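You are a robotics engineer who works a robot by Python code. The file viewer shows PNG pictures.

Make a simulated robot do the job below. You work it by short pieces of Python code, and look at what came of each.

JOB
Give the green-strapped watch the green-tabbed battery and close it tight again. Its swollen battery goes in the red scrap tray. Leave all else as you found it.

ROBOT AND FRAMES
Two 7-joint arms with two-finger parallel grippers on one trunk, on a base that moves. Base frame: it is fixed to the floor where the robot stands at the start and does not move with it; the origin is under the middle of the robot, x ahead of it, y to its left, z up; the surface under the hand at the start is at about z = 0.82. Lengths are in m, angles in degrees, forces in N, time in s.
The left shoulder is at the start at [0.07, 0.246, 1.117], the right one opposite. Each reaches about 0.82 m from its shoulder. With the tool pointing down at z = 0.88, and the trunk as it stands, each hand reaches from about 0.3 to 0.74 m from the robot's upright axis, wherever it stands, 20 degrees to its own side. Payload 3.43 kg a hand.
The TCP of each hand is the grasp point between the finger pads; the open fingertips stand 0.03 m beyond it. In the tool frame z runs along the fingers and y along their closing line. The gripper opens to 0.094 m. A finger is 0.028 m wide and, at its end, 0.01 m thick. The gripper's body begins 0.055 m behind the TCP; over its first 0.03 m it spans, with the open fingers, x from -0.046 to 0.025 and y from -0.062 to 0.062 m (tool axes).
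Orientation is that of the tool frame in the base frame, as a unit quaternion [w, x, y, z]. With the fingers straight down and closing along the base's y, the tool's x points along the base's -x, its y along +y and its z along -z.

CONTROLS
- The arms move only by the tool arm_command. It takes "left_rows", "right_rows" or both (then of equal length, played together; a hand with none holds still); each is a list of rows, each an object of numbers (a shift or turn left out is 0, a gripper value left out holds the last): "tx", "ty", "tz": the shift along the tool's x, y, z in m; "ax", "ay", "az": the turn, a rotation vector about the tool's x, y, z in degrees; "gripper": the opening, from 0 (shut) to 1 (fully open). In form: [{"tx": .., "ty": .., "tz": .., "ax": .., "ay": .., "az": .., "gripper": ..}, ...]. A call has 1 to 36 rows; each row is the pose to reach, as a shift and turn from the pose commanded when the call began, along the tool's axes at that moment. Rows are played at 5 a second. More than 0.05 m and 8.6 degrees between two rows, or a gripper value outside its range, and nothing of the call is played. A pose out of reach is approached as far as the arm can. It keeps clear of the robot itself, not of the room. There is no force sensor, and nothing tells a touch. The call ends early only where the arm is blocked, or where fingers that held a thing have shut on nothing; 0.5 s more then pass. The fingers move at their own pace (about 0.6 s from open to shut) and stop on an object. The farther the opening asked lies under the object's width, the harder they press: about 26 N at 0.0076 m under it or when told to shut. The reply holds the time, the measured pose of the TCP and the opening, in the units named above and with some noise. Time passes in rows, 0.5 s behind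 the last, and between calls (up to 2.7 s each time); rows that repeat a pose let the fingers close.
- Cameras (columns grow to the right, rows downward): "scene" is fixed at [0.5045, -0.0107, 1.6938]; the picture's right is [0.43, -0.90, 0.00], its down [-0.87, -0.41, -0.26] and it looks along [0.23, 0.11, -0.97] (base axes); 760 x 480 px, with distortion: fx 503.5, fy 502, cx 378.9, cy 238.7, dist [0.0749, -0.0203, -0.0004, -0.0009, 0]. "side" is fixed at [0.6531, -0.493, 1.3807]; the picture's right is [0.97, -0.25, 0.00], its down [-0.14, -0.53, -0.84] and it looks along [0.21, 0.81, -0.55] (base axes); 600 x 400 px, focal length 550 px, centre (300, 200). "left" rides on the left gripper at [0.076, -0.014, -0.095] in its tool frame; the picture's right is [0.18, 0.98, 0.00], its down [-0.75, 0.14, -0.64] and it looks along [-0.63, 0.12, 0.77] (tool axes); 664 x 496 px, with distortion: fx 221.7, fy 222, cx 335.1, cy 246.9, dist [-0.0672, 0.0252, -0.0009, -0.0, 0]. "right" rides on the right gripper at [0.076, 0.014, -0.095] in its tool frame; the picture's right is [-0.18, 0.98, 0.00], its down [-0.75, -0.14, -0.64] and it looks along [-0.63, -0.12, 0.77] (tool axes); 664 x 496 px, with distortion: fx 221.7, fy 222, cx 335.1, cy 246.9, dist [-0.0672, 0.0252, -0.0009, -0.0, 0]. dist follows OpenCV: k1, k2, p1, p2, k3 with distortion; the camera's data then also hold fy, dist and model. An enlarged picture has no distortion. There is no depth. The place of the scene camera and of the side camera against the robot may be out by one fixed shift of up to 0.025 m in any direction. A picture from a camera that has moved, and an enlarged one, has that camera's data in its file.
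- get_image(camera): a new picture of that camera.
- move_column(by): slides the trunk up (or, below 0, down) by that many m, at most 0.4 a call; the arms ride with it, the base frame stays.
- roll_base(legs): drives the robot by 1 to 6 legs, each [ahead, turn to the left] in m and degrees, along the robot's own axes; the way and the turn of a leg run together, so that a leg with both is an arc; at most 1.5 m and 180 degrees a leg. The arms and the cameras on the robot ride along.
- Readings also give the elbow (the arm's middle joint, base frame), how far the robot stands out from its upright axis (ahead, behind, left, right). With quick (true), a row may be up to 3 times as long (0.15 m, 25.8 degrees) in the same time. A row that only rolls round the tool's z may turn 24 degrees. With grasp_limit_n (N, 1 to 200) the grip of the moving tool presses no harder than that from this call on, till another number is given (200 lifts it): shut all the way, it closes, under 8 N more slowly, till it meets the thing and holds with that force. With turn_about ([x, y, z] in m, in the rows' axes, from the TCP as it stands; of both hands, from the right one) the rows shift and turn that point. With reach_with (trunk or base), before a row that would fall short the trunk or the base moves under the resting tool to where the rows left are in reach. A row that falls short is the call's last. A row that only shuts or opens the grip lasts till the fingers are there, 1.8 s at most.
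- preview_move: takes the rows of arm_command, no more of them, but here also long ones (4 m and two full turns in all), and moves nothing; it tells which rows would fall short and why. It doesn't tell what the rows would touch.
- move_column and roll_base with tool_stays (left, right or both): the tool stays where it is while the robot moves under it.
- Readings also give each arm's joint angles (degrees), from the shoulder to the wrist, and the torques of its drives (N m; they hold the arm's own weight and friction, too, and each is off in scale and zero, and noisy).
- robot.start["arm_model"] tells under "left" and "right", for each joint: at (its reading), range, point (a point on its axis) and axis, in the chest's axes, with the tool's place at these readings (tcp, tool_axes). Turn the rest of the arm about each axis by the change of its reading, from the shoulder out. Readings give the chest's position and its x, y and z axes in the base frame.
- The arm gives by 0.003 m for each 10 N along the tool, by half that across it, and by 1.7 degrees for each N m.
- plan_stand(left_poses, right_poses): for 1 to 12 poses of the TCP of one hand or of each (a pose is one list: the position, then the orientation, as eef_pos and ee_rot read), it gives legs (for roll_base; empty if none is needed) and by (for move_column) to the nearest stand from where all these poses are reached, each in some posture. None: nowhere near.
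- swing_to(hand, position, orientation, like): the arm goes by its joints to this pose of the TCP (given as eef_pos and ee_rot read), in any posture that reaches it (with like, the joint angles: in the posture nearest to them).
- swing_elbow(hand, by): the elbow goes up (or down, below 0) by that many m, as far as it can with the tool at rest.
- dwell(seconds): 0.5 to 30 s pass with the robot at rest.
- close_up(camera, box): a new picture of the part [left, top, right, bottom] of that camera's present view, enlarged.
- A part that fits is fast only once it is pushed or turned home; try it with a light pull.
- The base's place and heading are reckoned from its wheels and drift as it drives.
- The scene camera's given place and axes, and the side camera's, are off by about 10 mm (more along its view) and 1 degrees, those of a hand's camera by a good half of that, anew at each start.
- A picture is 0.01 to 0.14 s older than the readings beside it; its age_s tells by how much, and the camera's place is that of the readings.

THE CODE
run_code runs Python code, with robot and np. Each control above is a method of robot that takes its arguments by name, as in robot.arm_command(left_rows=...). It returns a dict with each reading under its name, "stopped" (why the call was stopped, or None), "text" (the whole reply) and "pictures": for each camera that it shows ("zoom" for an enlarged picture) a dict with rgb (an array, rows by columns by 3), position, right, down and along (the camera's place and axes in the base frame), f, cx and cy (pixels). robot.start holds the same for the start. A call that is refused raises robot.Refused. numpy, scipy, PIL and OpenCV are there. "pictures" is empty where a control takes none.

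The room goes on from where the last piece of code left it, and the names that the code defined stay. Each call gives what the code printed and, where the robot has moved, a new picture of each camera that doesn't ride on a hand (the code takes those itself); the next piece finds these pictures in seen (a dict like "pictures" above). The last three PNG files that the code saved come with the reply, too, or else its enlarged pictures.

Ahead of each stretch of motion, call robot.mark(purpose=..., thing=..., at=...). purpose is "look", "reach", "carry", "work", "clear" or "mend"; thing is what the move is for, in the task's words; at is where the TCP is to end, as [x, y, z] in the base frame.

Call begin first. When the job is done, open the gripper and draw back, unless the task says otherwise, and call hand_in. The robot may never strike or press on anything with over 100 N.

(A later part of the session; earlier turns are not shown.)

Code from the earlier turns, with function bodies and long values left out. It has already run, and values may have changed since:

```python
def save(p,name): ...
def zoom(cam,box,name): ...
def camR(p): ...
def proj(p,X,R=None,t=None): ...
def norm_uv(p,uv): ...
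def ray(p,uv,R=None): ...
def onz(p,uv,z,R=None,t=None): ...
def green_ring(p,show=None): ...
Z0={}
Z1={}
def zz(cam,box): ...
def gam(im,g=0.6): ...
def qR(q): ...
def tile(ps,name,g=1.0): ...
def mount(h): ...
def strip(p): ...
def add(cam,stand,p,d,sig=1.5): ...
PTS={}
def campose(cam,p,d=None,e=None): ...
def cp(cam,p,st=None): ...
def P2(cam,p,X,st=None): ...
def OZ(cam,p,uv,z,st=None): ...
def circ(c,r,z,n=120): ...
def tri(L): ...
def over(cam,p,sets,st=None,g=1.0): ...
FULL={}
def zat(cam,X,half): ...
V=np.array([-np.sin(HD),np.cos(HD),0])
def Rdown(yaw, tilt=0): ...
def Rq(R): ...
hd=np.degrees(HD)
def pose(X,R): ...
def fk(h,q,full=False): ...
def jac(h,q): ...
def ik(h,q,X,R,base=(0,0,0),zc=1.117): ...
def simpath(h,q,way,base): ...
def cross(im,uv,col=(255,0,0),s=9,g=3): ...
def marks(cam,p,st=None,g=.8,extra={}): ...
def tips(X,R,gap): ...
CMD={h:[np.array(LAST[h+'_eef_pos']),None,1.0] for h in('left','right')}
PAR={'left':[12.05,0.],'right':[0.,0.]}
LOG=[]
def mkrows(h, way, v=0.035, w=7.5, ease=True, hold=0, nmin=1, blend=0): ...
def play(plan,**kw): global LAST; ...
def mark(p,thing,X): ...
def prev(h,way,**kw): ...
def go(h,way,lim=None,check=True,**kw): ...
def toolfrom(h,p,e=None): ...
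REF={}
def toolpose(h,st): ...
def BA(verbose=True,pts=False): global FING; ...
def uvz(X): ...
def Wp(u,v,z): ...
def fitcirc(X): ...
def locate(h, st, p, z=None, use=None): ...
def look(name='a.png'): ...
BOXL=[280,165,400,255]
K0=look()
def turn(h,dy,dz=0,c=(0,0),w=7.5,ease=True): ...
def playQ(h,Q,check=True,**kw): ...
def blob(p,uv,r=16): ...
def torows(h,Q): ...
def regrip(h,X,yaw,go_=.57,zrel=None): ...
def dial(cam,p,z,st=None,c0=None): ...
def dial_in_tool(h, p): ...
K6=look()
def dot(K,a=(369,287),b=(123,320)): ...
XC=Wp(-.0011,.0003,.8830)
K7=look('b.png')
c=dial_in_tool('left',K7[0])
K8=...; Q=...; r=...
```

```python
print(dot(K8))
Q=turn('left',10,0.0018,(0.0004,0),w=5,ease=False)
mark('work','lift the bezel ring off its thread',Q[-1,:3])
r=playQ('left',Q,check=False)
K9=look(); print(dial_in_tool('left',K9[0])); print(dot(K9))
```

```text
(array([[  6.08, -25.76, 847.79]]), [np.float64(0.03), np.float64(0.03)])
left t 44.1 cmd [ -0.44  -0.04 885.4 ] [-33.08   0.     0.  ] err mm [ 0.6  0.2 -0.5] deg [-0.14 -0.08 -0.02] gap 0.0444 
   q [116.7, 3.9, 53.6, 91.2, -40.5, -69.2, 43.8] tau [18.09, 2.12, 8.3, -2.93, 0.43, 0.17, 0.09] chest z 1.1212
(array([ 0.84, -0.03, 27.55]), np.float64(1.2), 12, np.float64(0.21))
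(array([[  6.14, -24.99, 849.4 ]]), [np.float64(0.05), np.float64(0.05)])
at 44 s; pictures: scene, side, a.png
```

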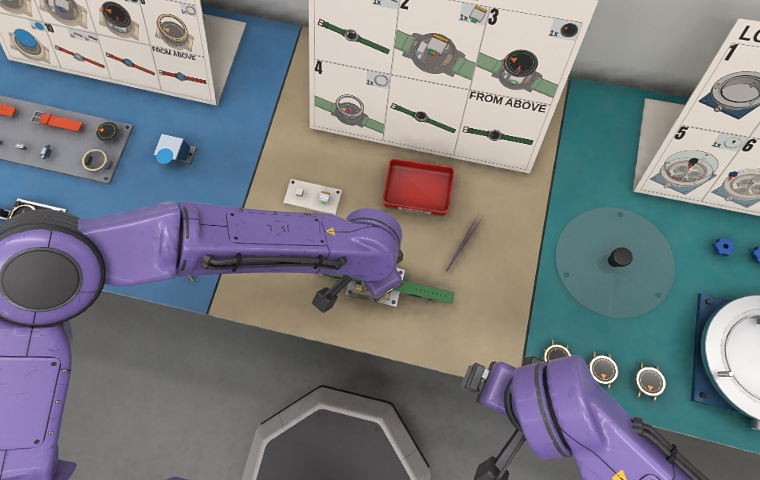

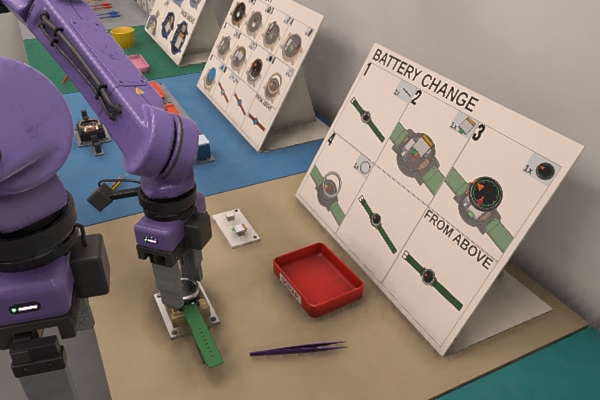

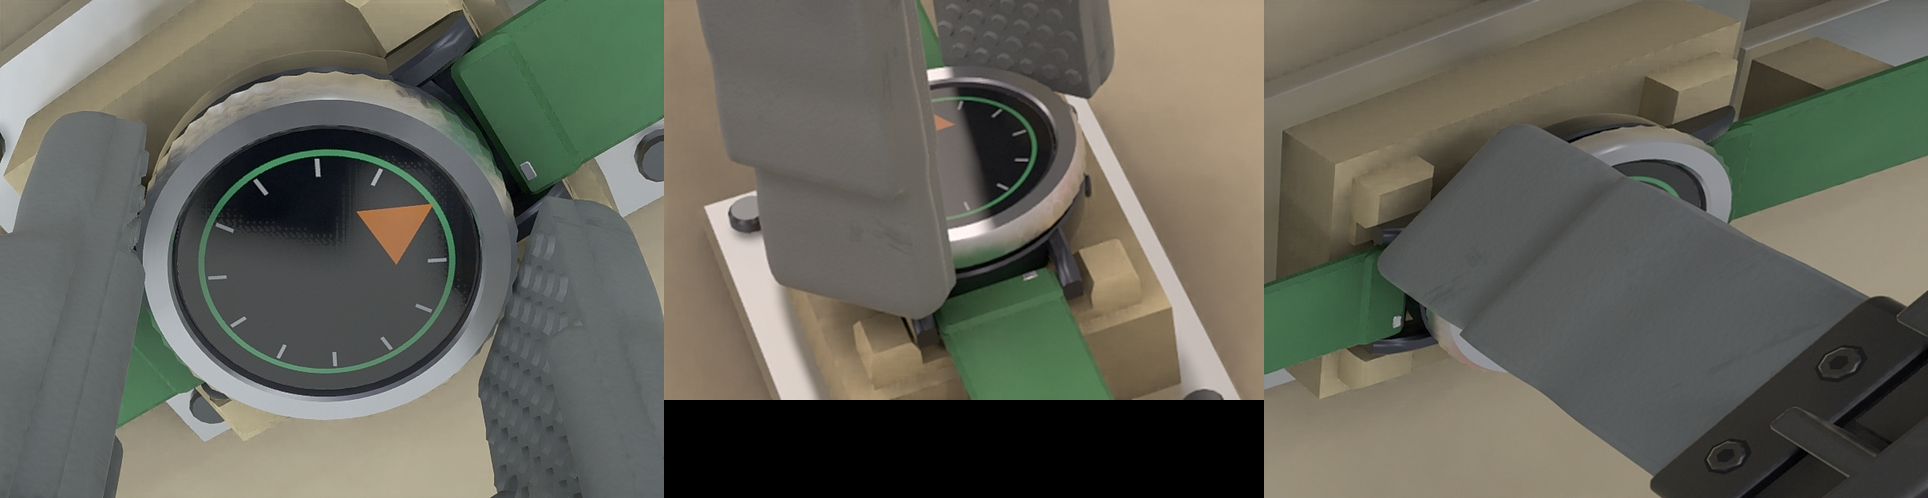

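```python
Q=turn('left',125,0,(0.0004,0),w=8.4); Q[:,2]-=np.minimum(1,np.arange(1,len(Q)+1)/2)*.0008
mark('work','unscrew the bezel ring',Q[-1,:3])
r=playQ('left',Q)
K10=look(); print(dial_in_tool('left',K10[0])); print(dot(K10))
```

```text
left t 47.9 cmd [ -0.65   0.63 884.6 ] [91.92  0.    0.  ] err mm [-0.5  0.2  0.4] deg [-0.16  0.16  0.02] gap 0.0444 
   q [133.8, -14.4, 33.0, 91.2, -6.9, -51.8, 141.5] tau [16.21, 5.23, 3.03, -5.23, 0.12, -0.01, 0.01] chest z 1.1217
(array([ 0.47,  0.18, 29.29]), np.float64(1.43), 12, np.float64(0.15))
(array([[  5.88, -25.62, 847.86]]), [np.float64(0.06), np.float64(0.06)])
at 48 s; pictures: scene, side, a.png
```

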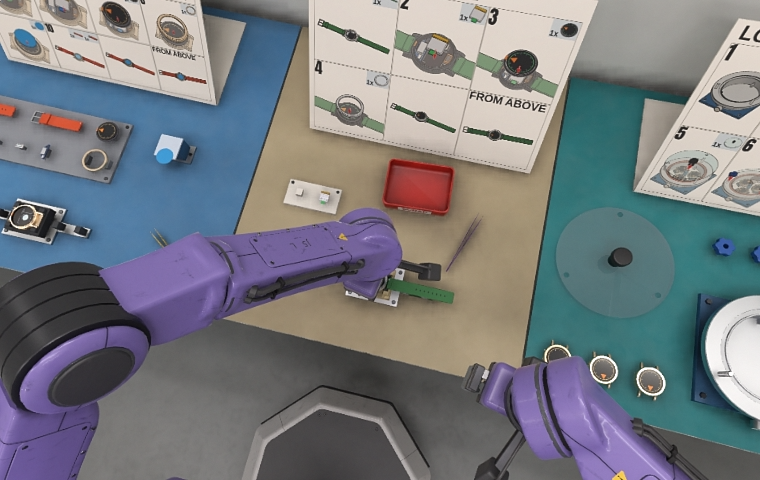

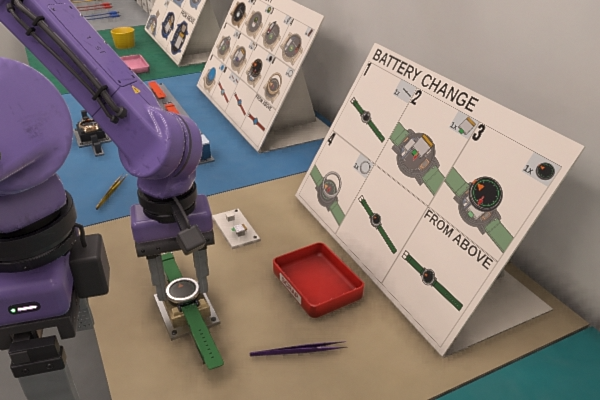

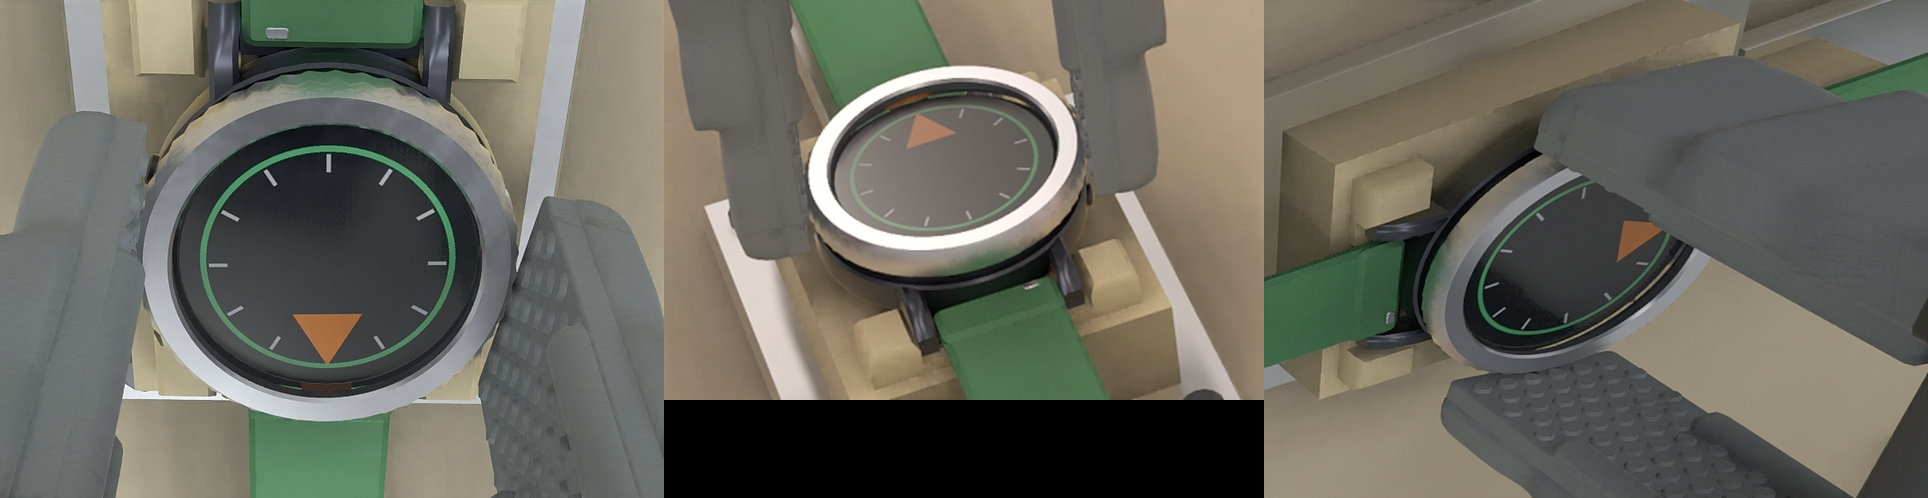

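```python
def zline(cam,p,uv,X,st=None):
    zs=np.linspace(X[2]-.03,X[2]+.03,1201); P=P2(cam,p,np.c_[np.full(len(zs),X[0]),np.full(len(zs),X[1]),zs],st); d=np.linalg.norm(P-uv,axis=1); return zs[d.argmin()],d.min()
X,e=tri([('scene',Z0['scene'],(545,436)),('side',Z0['side'],(213,363))]); print(uvz(X),e,zline('side',Z0['side'],(215,377),X))
X2,e=tri([('scene',Z1['scene'],(601,419)),('side',Z1['side'],(258,359))]); print(uvz(X2),e,zline('side',Z1['side'],(259,380),X2))
a=zat('side',X,.012); b=zat('side',X2,.012); c=zat('right',X,.015)
ex={str(z):np.r_[X[:2],z/1000] for z in(816,819,822)}; ex2={str(z):np.r_[X2[:2],z/1000] for z in(816,819,822)}
tile([marks('side',a,0,.7,ex),marks('side',b,0,.7,ex2),marks('right',c,2,.6,ex)],'a.png')
```

```text
[[-32.78 -46.96 823.1 ]] [np.float64(0.2), np.float64(0.2)] (np.float64(0.8181518347771096), np.float64(1.4188994282633636))
[[106.56  98.75 823.57]] [np.float64(0.15), np.float64(0.15)] (np.float64(0.8179653921092392), np.float64(1.5212529373065633))
side NR [346.6 103.9]; side 816 [308.6 260.6]; side 819 [303.8 235. ]; side 822 [299.1 209.3]; 
side 816 [307.2 261.8]; side 819 [305.1 238.2]; side 822 [303.  214.5]; 
right NR [420.9 286.7]; right bNR [631.7 332.5]; right 816 [283.6 213. ]; right 819 [301.4 225.3]; right 822 [319.3 237.9];
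at 48 s; pictures: a.png
```

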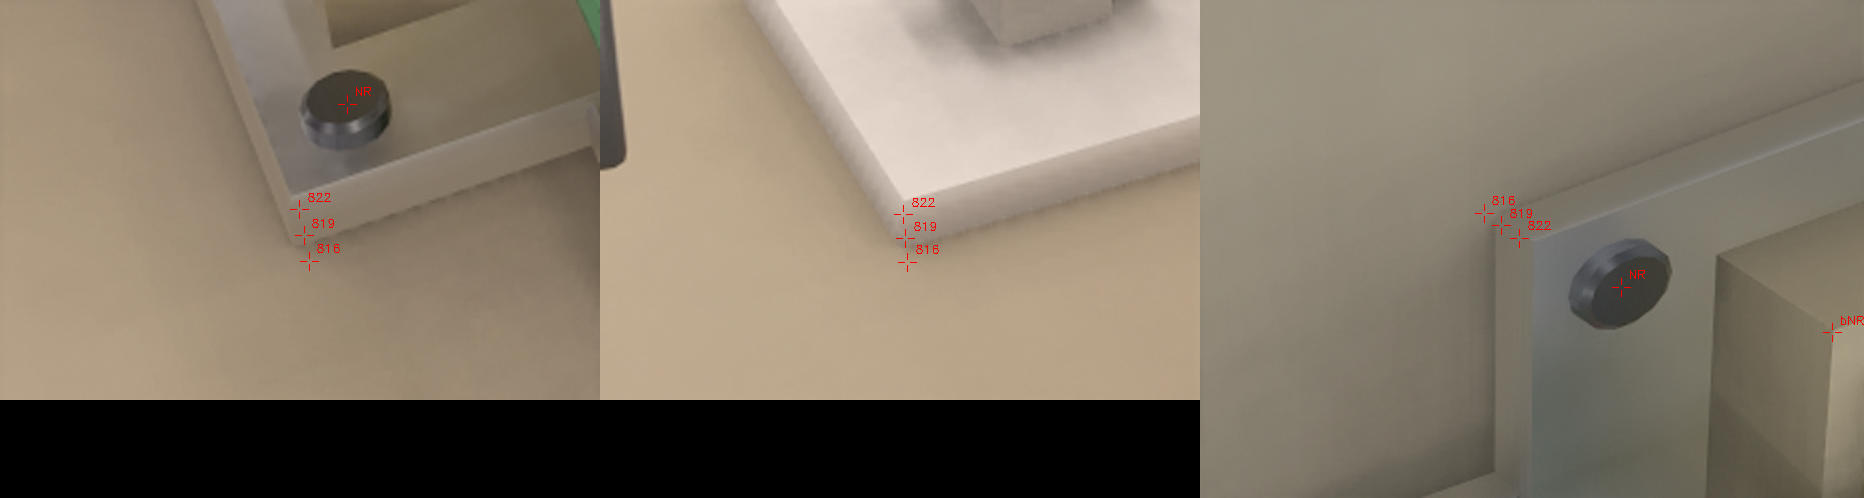

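```python
def hop(h,X1,yaw1,tilt1,zc,up=(.002,.006,.013),down=(.012,.005,.0015,0),g1=None,v=.035,w=7.5,gd=None):
    # straight up, an arc over height zc, straight down
    X0=CMD[h][0]; y0,t0=PAR[h]; g0=CMD[h][2]; g1=g0 if g1 is None else g1; ez=np.array([0,0,1.])
    Q=[np.r_[X0+ez*d,y0,t0,g0] for d in up]
    A=X0+ez*(up[-1] if len(up) else 0); D=X1+ez*down[0]
    zc=max(zc,A[2],D[2]); zb=zc+(zc-(A[2]+D[2])/2)/3
    B_=np.r_[A[:2]+.12*(D-A)[:2],zb]; C_=np.r_[D[:2]-.12*(D-A)[:2],zb]
    n=4
    while True:
        s=np.linspace(0,1,n+1)[:,None]; P=(1-s)**3*A+3*s*(1-s)**2*B_+3*s*s*(1-s)*C_+s**3*D
        sp=np.ones(n); sp[[0,-1]]=.4; e=np.r_[0,np.cumsum(sp)/sp.sum()]
        if np.linalg.norm(np.diff(P,axis=0),axis=1).max()<=v and np.diff(e).max()*np.hypot(yaw1-y0,tilt1-t0)<=w: break
        n+=1
    Q+=[np.r_[P[i],y0+(yaw1-y0)*e[i],t0+(tilt1-t0)*e[i],g0+(g1-g0)*min(1,i/2)] for i in range(1,n+1)]
    Q+=[np.r_[X1+ez*d,yaw1,tilt1,g1] for d in down[1:]]
    return np.array(Q)
XPARK=Wp(-.055,.17,.8499)
Q=hop('left',XPARK,hd+80,0,.905)
print(uvz(Q[:,:3]))
mark('carry','bezel ring',XPARK)
r=playQ('left',Q)
a=zz('left',BOXL); b=zat('side',Wp(-.055,.17,.823),.025); tile([a,b],'a.png',.75)
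DS=zat('scene',PTS['RC'],.028); DD=zat('side',PTS['RC'],.022); DR=zat('right',PTS['RC'],.026); tile([DS,DD,DR],'b.png',.6)
```

```text
[[ -0.65   0.63 886.6 ]
 [ -0.65   0.63 890.6 ]
 [ -0.65   0.63 897.6 ]
 [ -5.37  15.35 903.31]
 [-13.14  39.54 906.45]
 [-22.73  69.43 906.41]
 [-32.92 101.21 902.56]
 [-42.51 131.09 894.27]
 [-50.28 155.29 880.93]
 [-55.   170.   861.9 ]
 [-55.   170.   854.9 ]
 [-55.   170.   851.4 ]
 [-55.   170.   849.9 ]]
left t 51.0 cmd [-55.  170.  849.9] [91.92  0.    0.  ] err mm [-0.5  0.3  1. ] deg [-0.16  0.16 -0.06] gap 0.0444 
   q [141.2, 2.1, 18.7, 120.4, -22.9, -30.2, 129.0] tau [12.69, 1.59, 2.17, -2.52, 0.03, 0.15, -0.05] chest z 1.1227
at 51 s; pictures: scene, side, a.png
```

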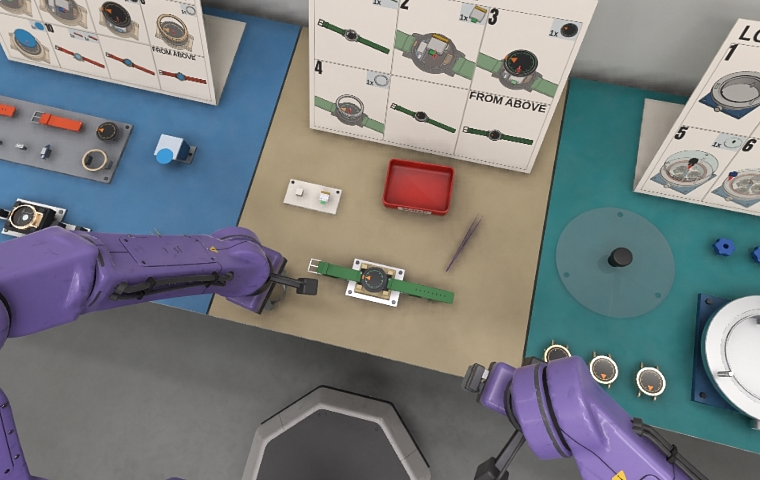

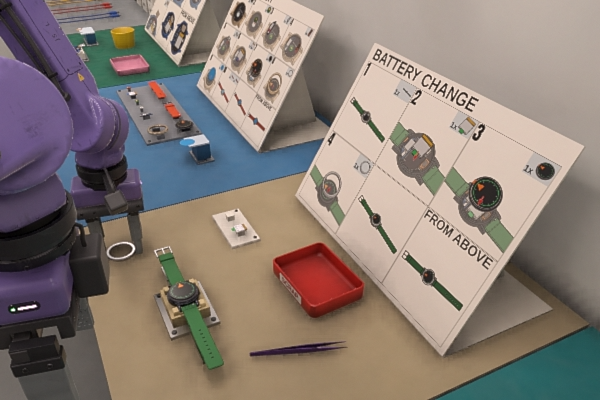

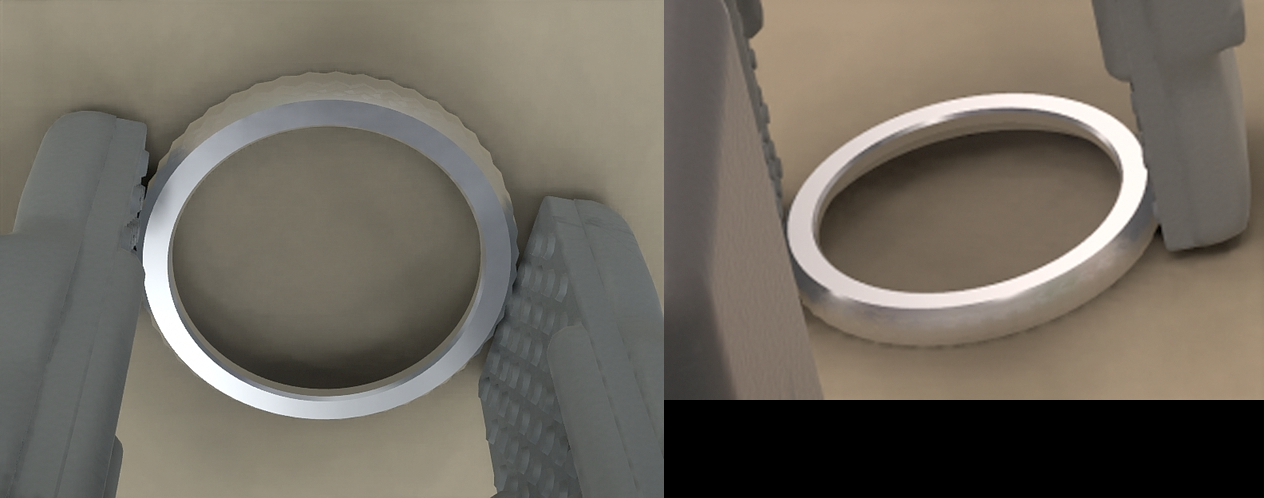

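```python
BZ0=a
e=OZ('side',b,(967-664,200),.8232)[0]; print(uvz(e), uvz(OZ('side',b,(967-664,200),.8242)))
d,c,rad=dial('scene',DS,PTS['RC'][2]); d2,c2,rad2=dial('side',DD,PTS['RC'][2]); print(uvz(c),uvz(c2),uvz(PTS['RC'])); DC,e=tri([('scene',DS,d['RC']),('side',DD,d2['RC'])]); print(uvz(DC),e)
sets=[circ(DC,.018,DC[2]),circ(DC,.018,DC[2]-.002),circ(DC,.0205,DC[2]-.002)]
tile([DD,DR],'a.png',.55); tile([over('side',DD,sets,0,.55),over('scene',DS,sets,0,.55)],'b.png')
```

```text
[[-54.6 169.2 823.2]] [[-54.7  167.83 824.2 ]]
[[ -0.06  -0.62 855.67]] [[ -0.07  -0.63 855.67]] [[  0.47  -1.39 855.67]]
[[ -0.06  -0.62 855.67]] [np.float64(0.01), np.float64(0.01)]
at 51 s; pictures: a.png, b.png
```

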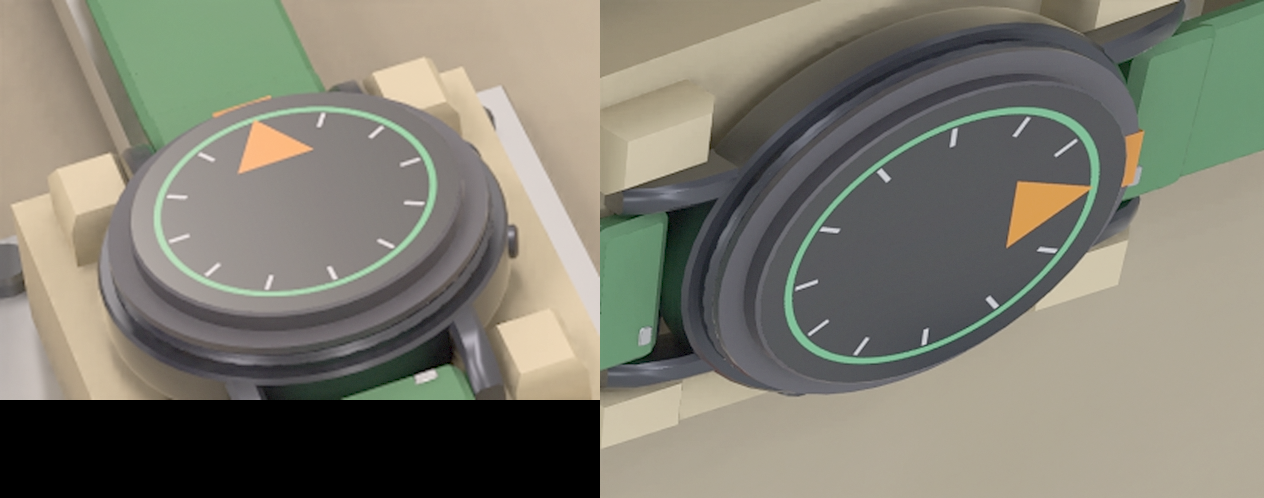

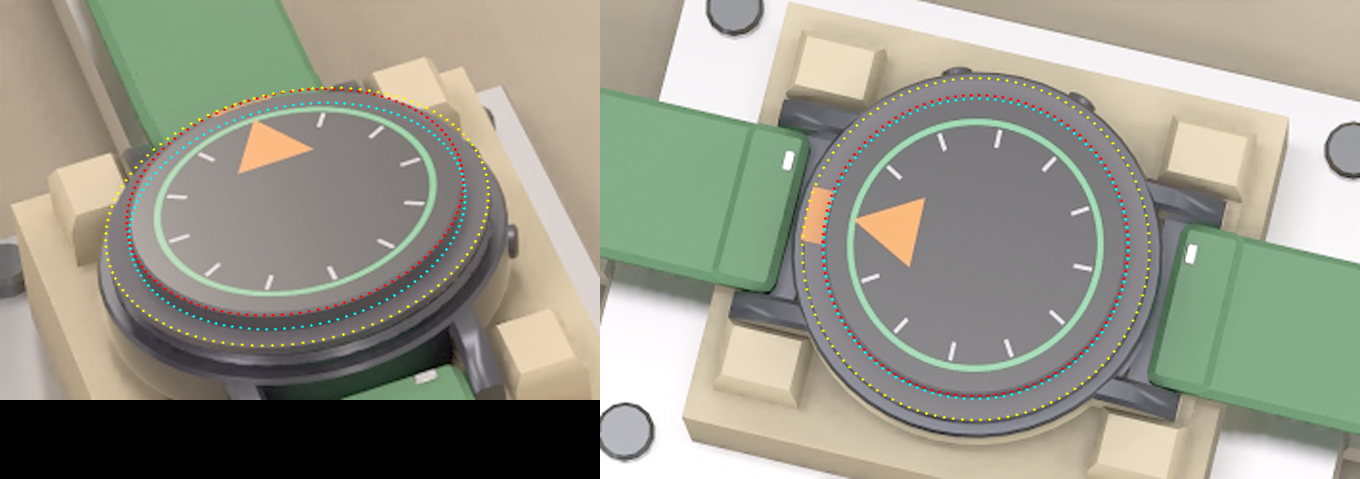

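```python
mark('reach','display of the watch',Wp(-.0003,.0003,.8838))
q=LOG[-1][1].copy(); q[5]=.57; CMD['left'][2]=.57
Q=hop('left',Wp(-.0003,.0003,.8875),hd+80,0,.908,up=(.004,.013),down=(.008,.003,0)); CMD['left'][2]=0
Q[5:,5]=.49; Q=np.vstack([q,Q])
r=playQ('left',Q)
K11=look(); print(dial_in_tool('left',K11[0]))
```

```text
left t 54.1 cmd [ -0.3   0.3 887.5] [91.92  0.    0.49] err mm [ 0.8 -0.9  1.2] deg [-0.08  0.08 -0.06] gap 0.0462 
   q [134.0, -14.3, 33.3, 90.9, -6.8, -52.5, 141.7] tau [16.24, 5.25, 3.19, -5.27, -0.01, 0.18, -0.04] chest z 1.1216
(array([ 0.04,  1.31, 32.66]), np.float64(1.32), 12, np.float64(0.09))
at 54 s; pictures: scene, side, a.png
```

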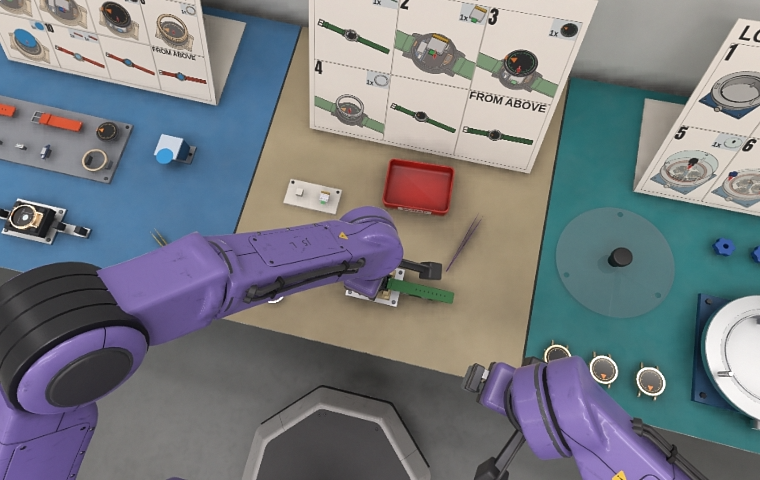

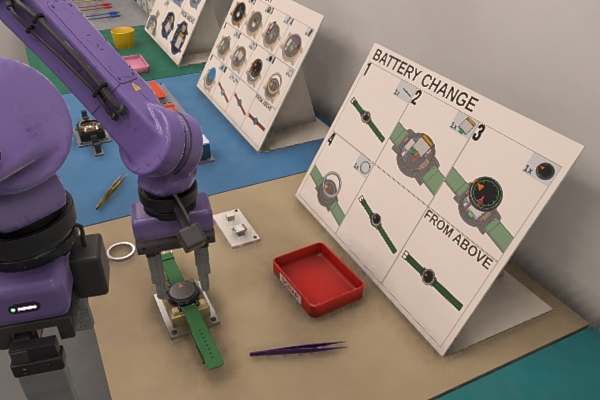

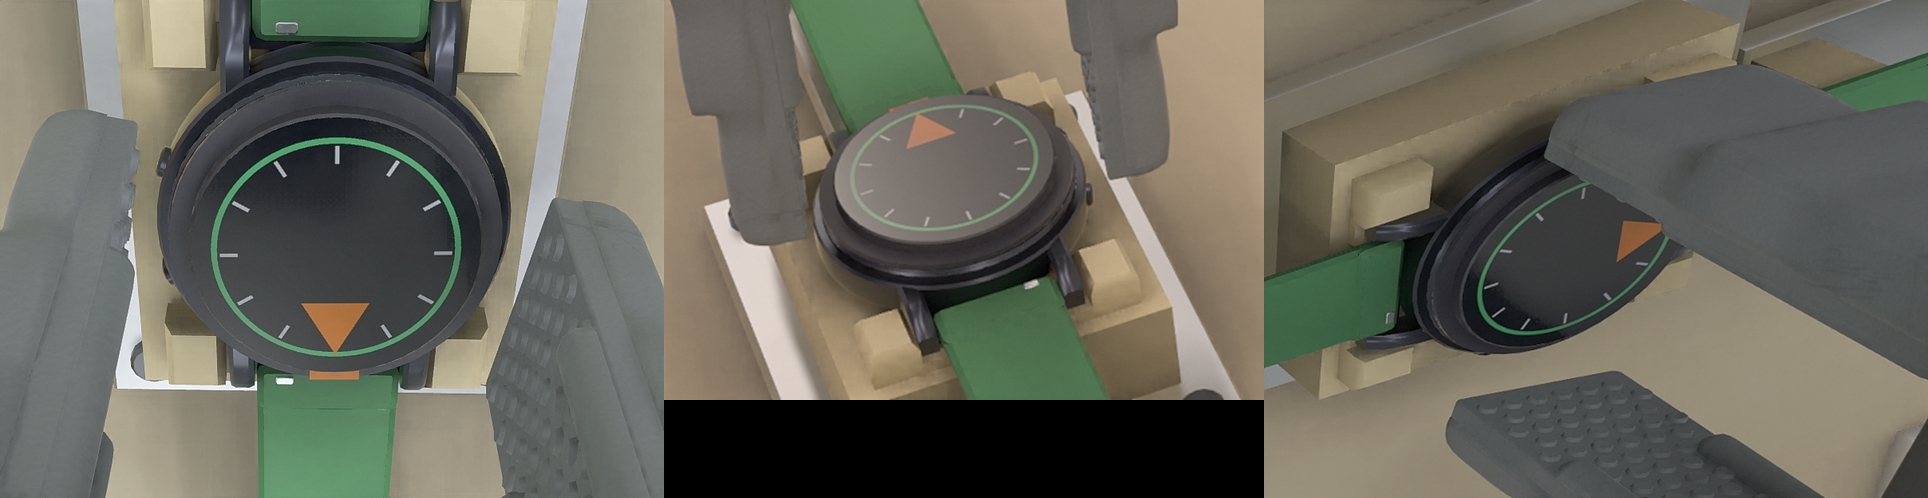

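```python
def step(h,d,n=3,g=None,dy=0):
    q=np.r_[CMD[h][0],PAR[h],CMD[h][2]]; s={1:[1],2:[.6,1],3:[.45,.85,1],4:[.3,.65,.9,1],5:[.25,.55,.8,.94,1]}[n]
    Q=np.array([q+np.r_[np.array(d)*a,dy*a,0,0] for a in s])
    if g is not None: Q[:,5]=g
    return Q
d=CMD['left'][1]@np.array([0,.0012,.0044])
r=playQ('left',step('left',d),check=False)
K12=look(); print(dial_in_tool('left',K12[0]))
c=dial_in_tool('left',K12[0])[0]/1000; Xt,Rt=toolfrom('left',K12[0]); T=tips(DC-Rt@c,Rt,r['left_finger_gap'])
b=zat('side',DC-V*.008,.022); tile([marks('side',b,0,.6,T)],'b.png')
```

```text
left t 55.0 cmd [ -1.48   0.51 883.1 ] [91.92  0.    0.49] err mm [ 0.3 -0.7  2.2] deg [-0.08  0.08 -0.06] gap 0.0462 
   q [133.8, -14.6, 33.1, 91.4, -7.1, -51.5, 141.6] tau [16.03, 5.57, 2.97, -4.48, -0.04, 0.2, -0.08] chest z 1.1216
(array([-0.21, -0.64, 28.52]), np.float64(1.42), 12, np.float64(0.15))
side FL [439.7  84.9]; side RC [283.8 159.8]; side bFL [438.6  28.9]; side bNL [  2.9 161.2]; side k1 [200.1 116.8]; side k10 [363.6  95.3]; side k11 [311.   82.7]; side k2 [170.5 154.9]; side k3 [171.2 195.3]; side k4 [202.1 225.9]; side k5 [255.8 239.2]; side k6 [316.4 231.1]; side k7 [368.9 203.5]; side k8 [397.5 164.8]; side k9 [395.  124.8]; side T++ [ 67.8 293.8]; side T+- [502.8 208.1]; side T-+ [ 46.7 130.6]; side T-- [469.3  49.8];
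at 55 s; pictures: scene, side, a.png, b.png
```

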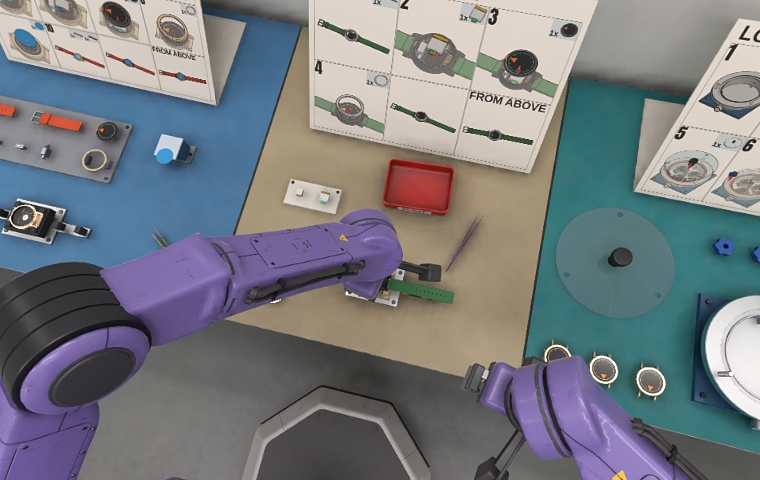

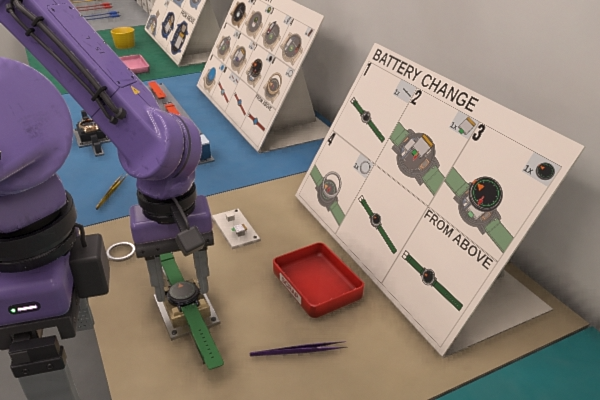

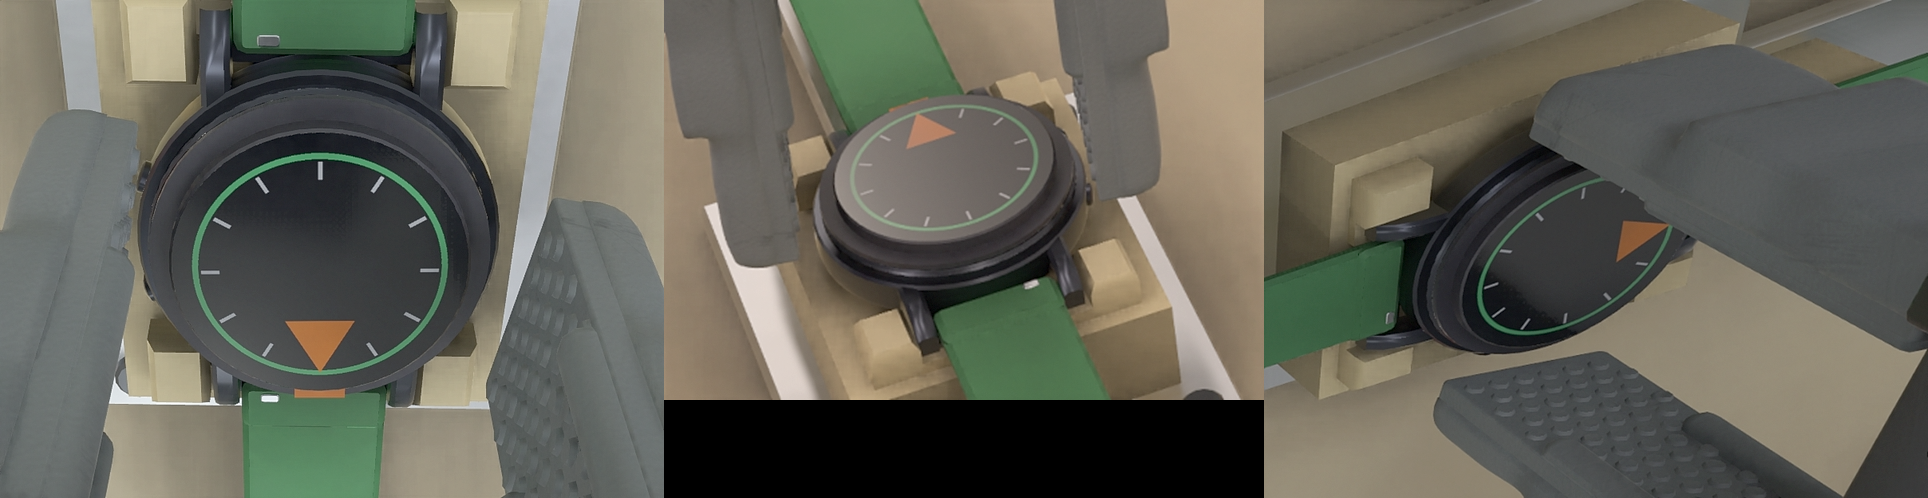

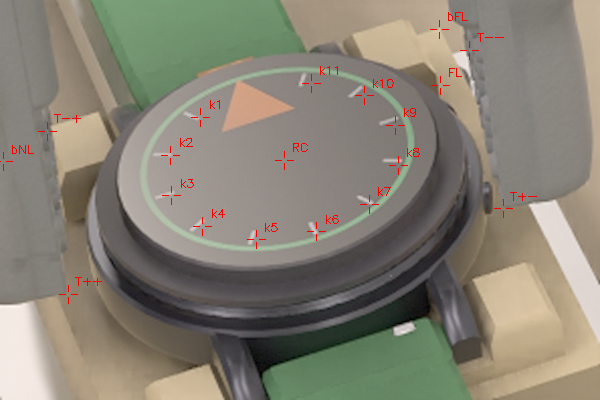

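```python
mark('reach','display of the watch',CMD['left'][0])
r=playQ('left',step('left',[0,0,0],1,g=0),check=False,grasp_limit_n=16)
K13=look('b.png'); print(dial_in_tool('left',K13[0]),dot(K13,(367,285),(126,318)))
QDISP=LOG[-1][1].copy()
if .032<r['left_finger_gap']<.037:
    mark('carry','display of the watch',CMD['left'][0]+[0,0,.002])
    r=playQ('left',step('left',[0,0,.002],2),check=False)
    K14=look(); print(dial_in_tool('left',K14[0]),dot(K14,(367,285),(126,318)))
```

```text
left t 55.9 cmd [ -1.48   0.51 883.1 ] [91.92  0.    0.  ] err mm [ 0.6 -0.7  2.3] deg [-0.08 -0.24 -0.14] gap 0.0347 
   q [134.0, -14.7, 33.0, 91.5, -7.2, -51.2, 141.6] tau [15.52, 6.0, 3.3, -4.29, 0.01, -0.18, -0.05] chest z 1.1216
(array([-0.52,  0.05, 28.57]), np.float64(-0.72), 12, np.float64(0.17)) (array([[  5.88, -25.26, 847.83]]), [np.float64(0.27), np.float64(0.27)])
left t 56.6 cmd [ -1.48   0.51 885.1 ] [91.92  0.    0.  ] err mm [-0.2 -0.4  1.3] deg [-0.08 -0.08 -0.14] gap 0.0344 
   q [134.1, -14.6, 33.1, 91.5, -7.0, -51.6, 141.6] tau [16.77, 5.81, 3.52, -4.97, 0.05, -0.04, 0.04] chest z 1.1215
(array([-0.51,  0.07, 28.55]), np.float64(-0.69), 12, np.float64(0.15)) (array([[  6.05, -25.45, 847.75]]), [np.float64(0.26), np.float64(0.26)])
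at 57 s; pictures: scene, side, b.png, a.png
```

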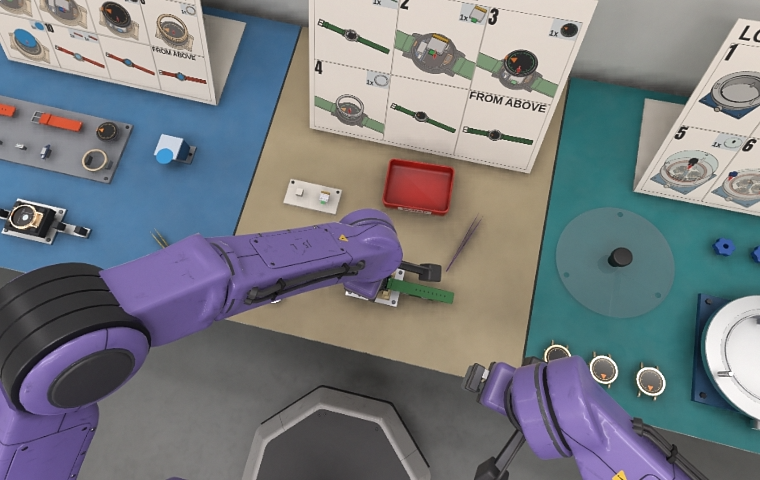

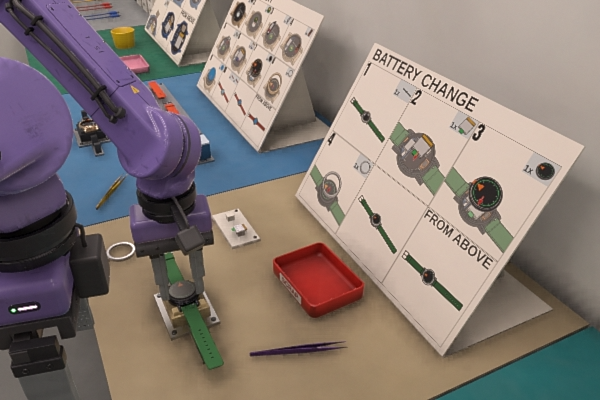

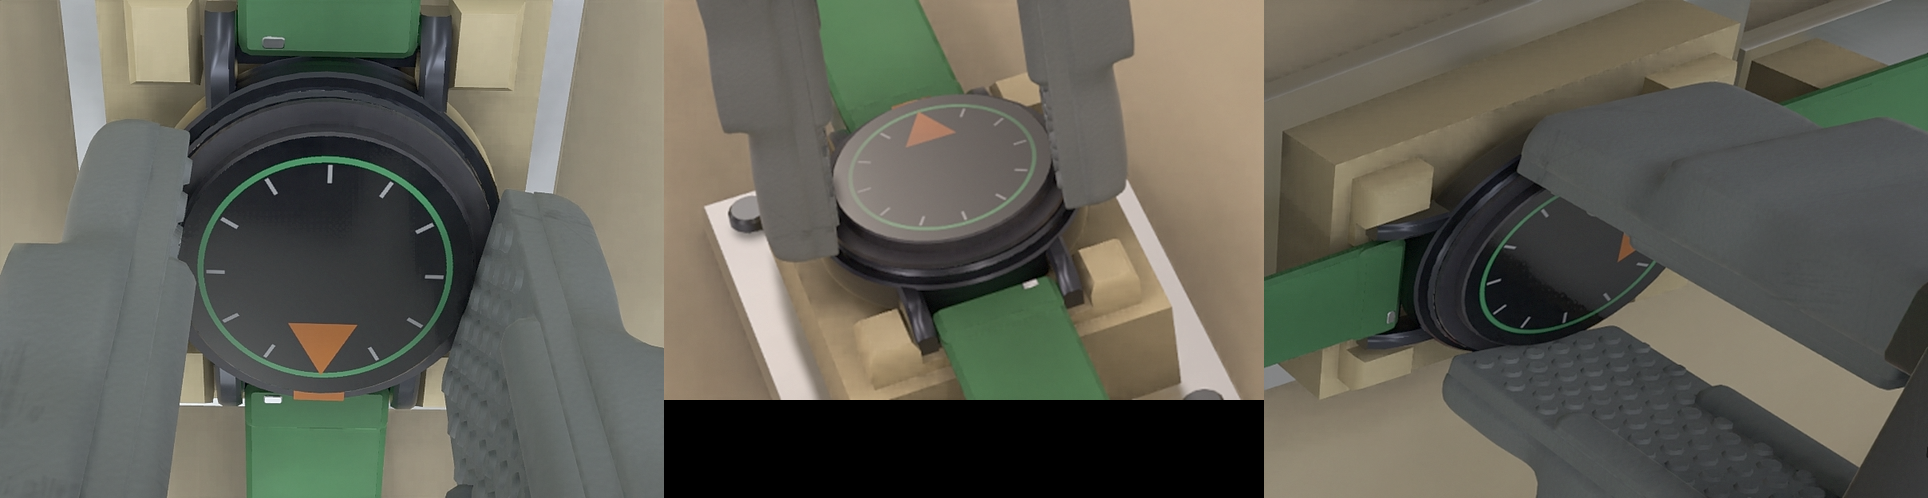

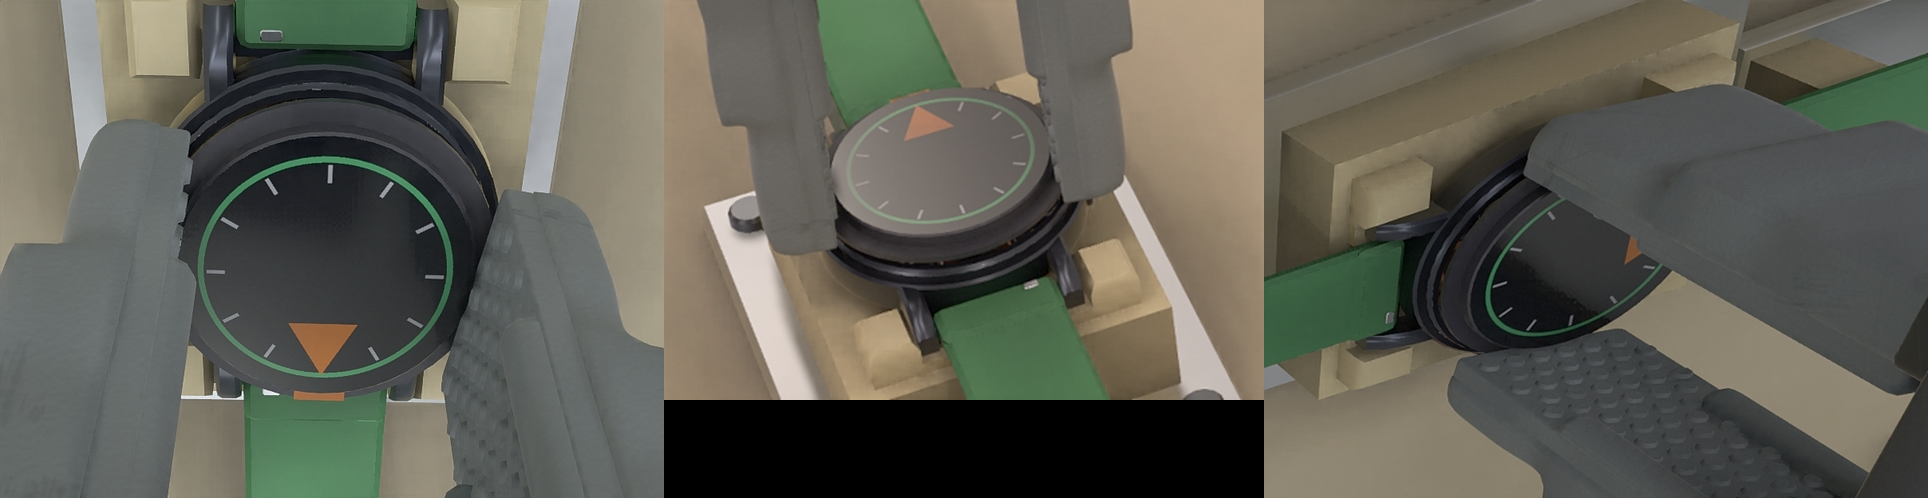

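```python
def handpix(h,X,R,P):
    Rm,tm=mount(h); p=dict(FULL[h]); Rc=R@Rm; p.update(position=X+R@tm,right=Rc[:,0],down=Rc[:,1],along=Rc[:,2]); return P2(h,p,P).round(0).tolist()
for u,v,z,y in[(-.06,.28,.95,-15),(-.06,.28,.93,-25),(-.06,.28,.92,-30),(-.06,.30,.95,-20),(-.08,.28,.95,0),(-.06,.30,.97,-15)]:
    print(u,v,z,y,handpix('left',Wp(u,v,z),Rdown(hd+y),np.array([DC,Wp(.128,.124,.838)])))
save(robot.get_image(camera='left')['pictures']['left'],'a.png')
```

```text
-0.06 0.28 0.95 -15 [[100.0, 244.0], [245.0, 297.0]]
-0.06 0.28 0.93 -25 [[128.0, 284.0], [268.0, 317.0]]
-0.06 0.28 0.92 -30 [[142.0, 302.0], [280.0, 326.0]]
-0.06 0.3 0.95 -20 [[106.0, 261.0], [246.0, 303.0]]
-0.08 0.28 0.95 0 [[44.0, 201.0], [207.0, 286.0]]
-0.06 0.3 0.97 -15 [[99.0, 235.0], [236.0, 287.0]]
at 57 s; pictures: a.png
```

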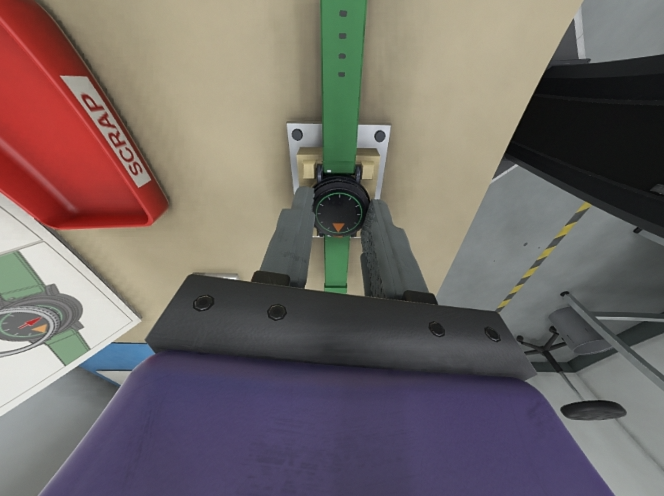

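```python
XW=Wp(-.05,.28,.945)
Q=hop('left',XW,hd-8,0,.95,up=(.003,.010),down=(0,),w=8.3)
mark('carry','display of the watch',XW)
r=playQ('left',Q)
O={c:zat(c,DC-[0,0,.005],.023) for c in('scene','side','right','left')}
tile([O['scene'],O['side']],'a.png',.65); tile([O['right'],O['left']],'b.png',.6); tile([FULL['left'],zz('left',BOXL)],'c.png',.8)
```

```text
left t 59.9 cmd [-50. 280. 945.] [3.92 0.   0.  ] err mm [ 0.4 -0.2 -0.6] deg [-0.34 -0.01  0.21] gap 0.0344 
   q [151.8, 47.3, 22.3, 124.3, -43.9, -70.7, 57.7] tau [11.92, -4.67, 7.61, -3.31, 0.0, 0.0, -0.06] chest z 1.1219
at 60 s; pictures: scene, side, a.png, b.png, c.png
```

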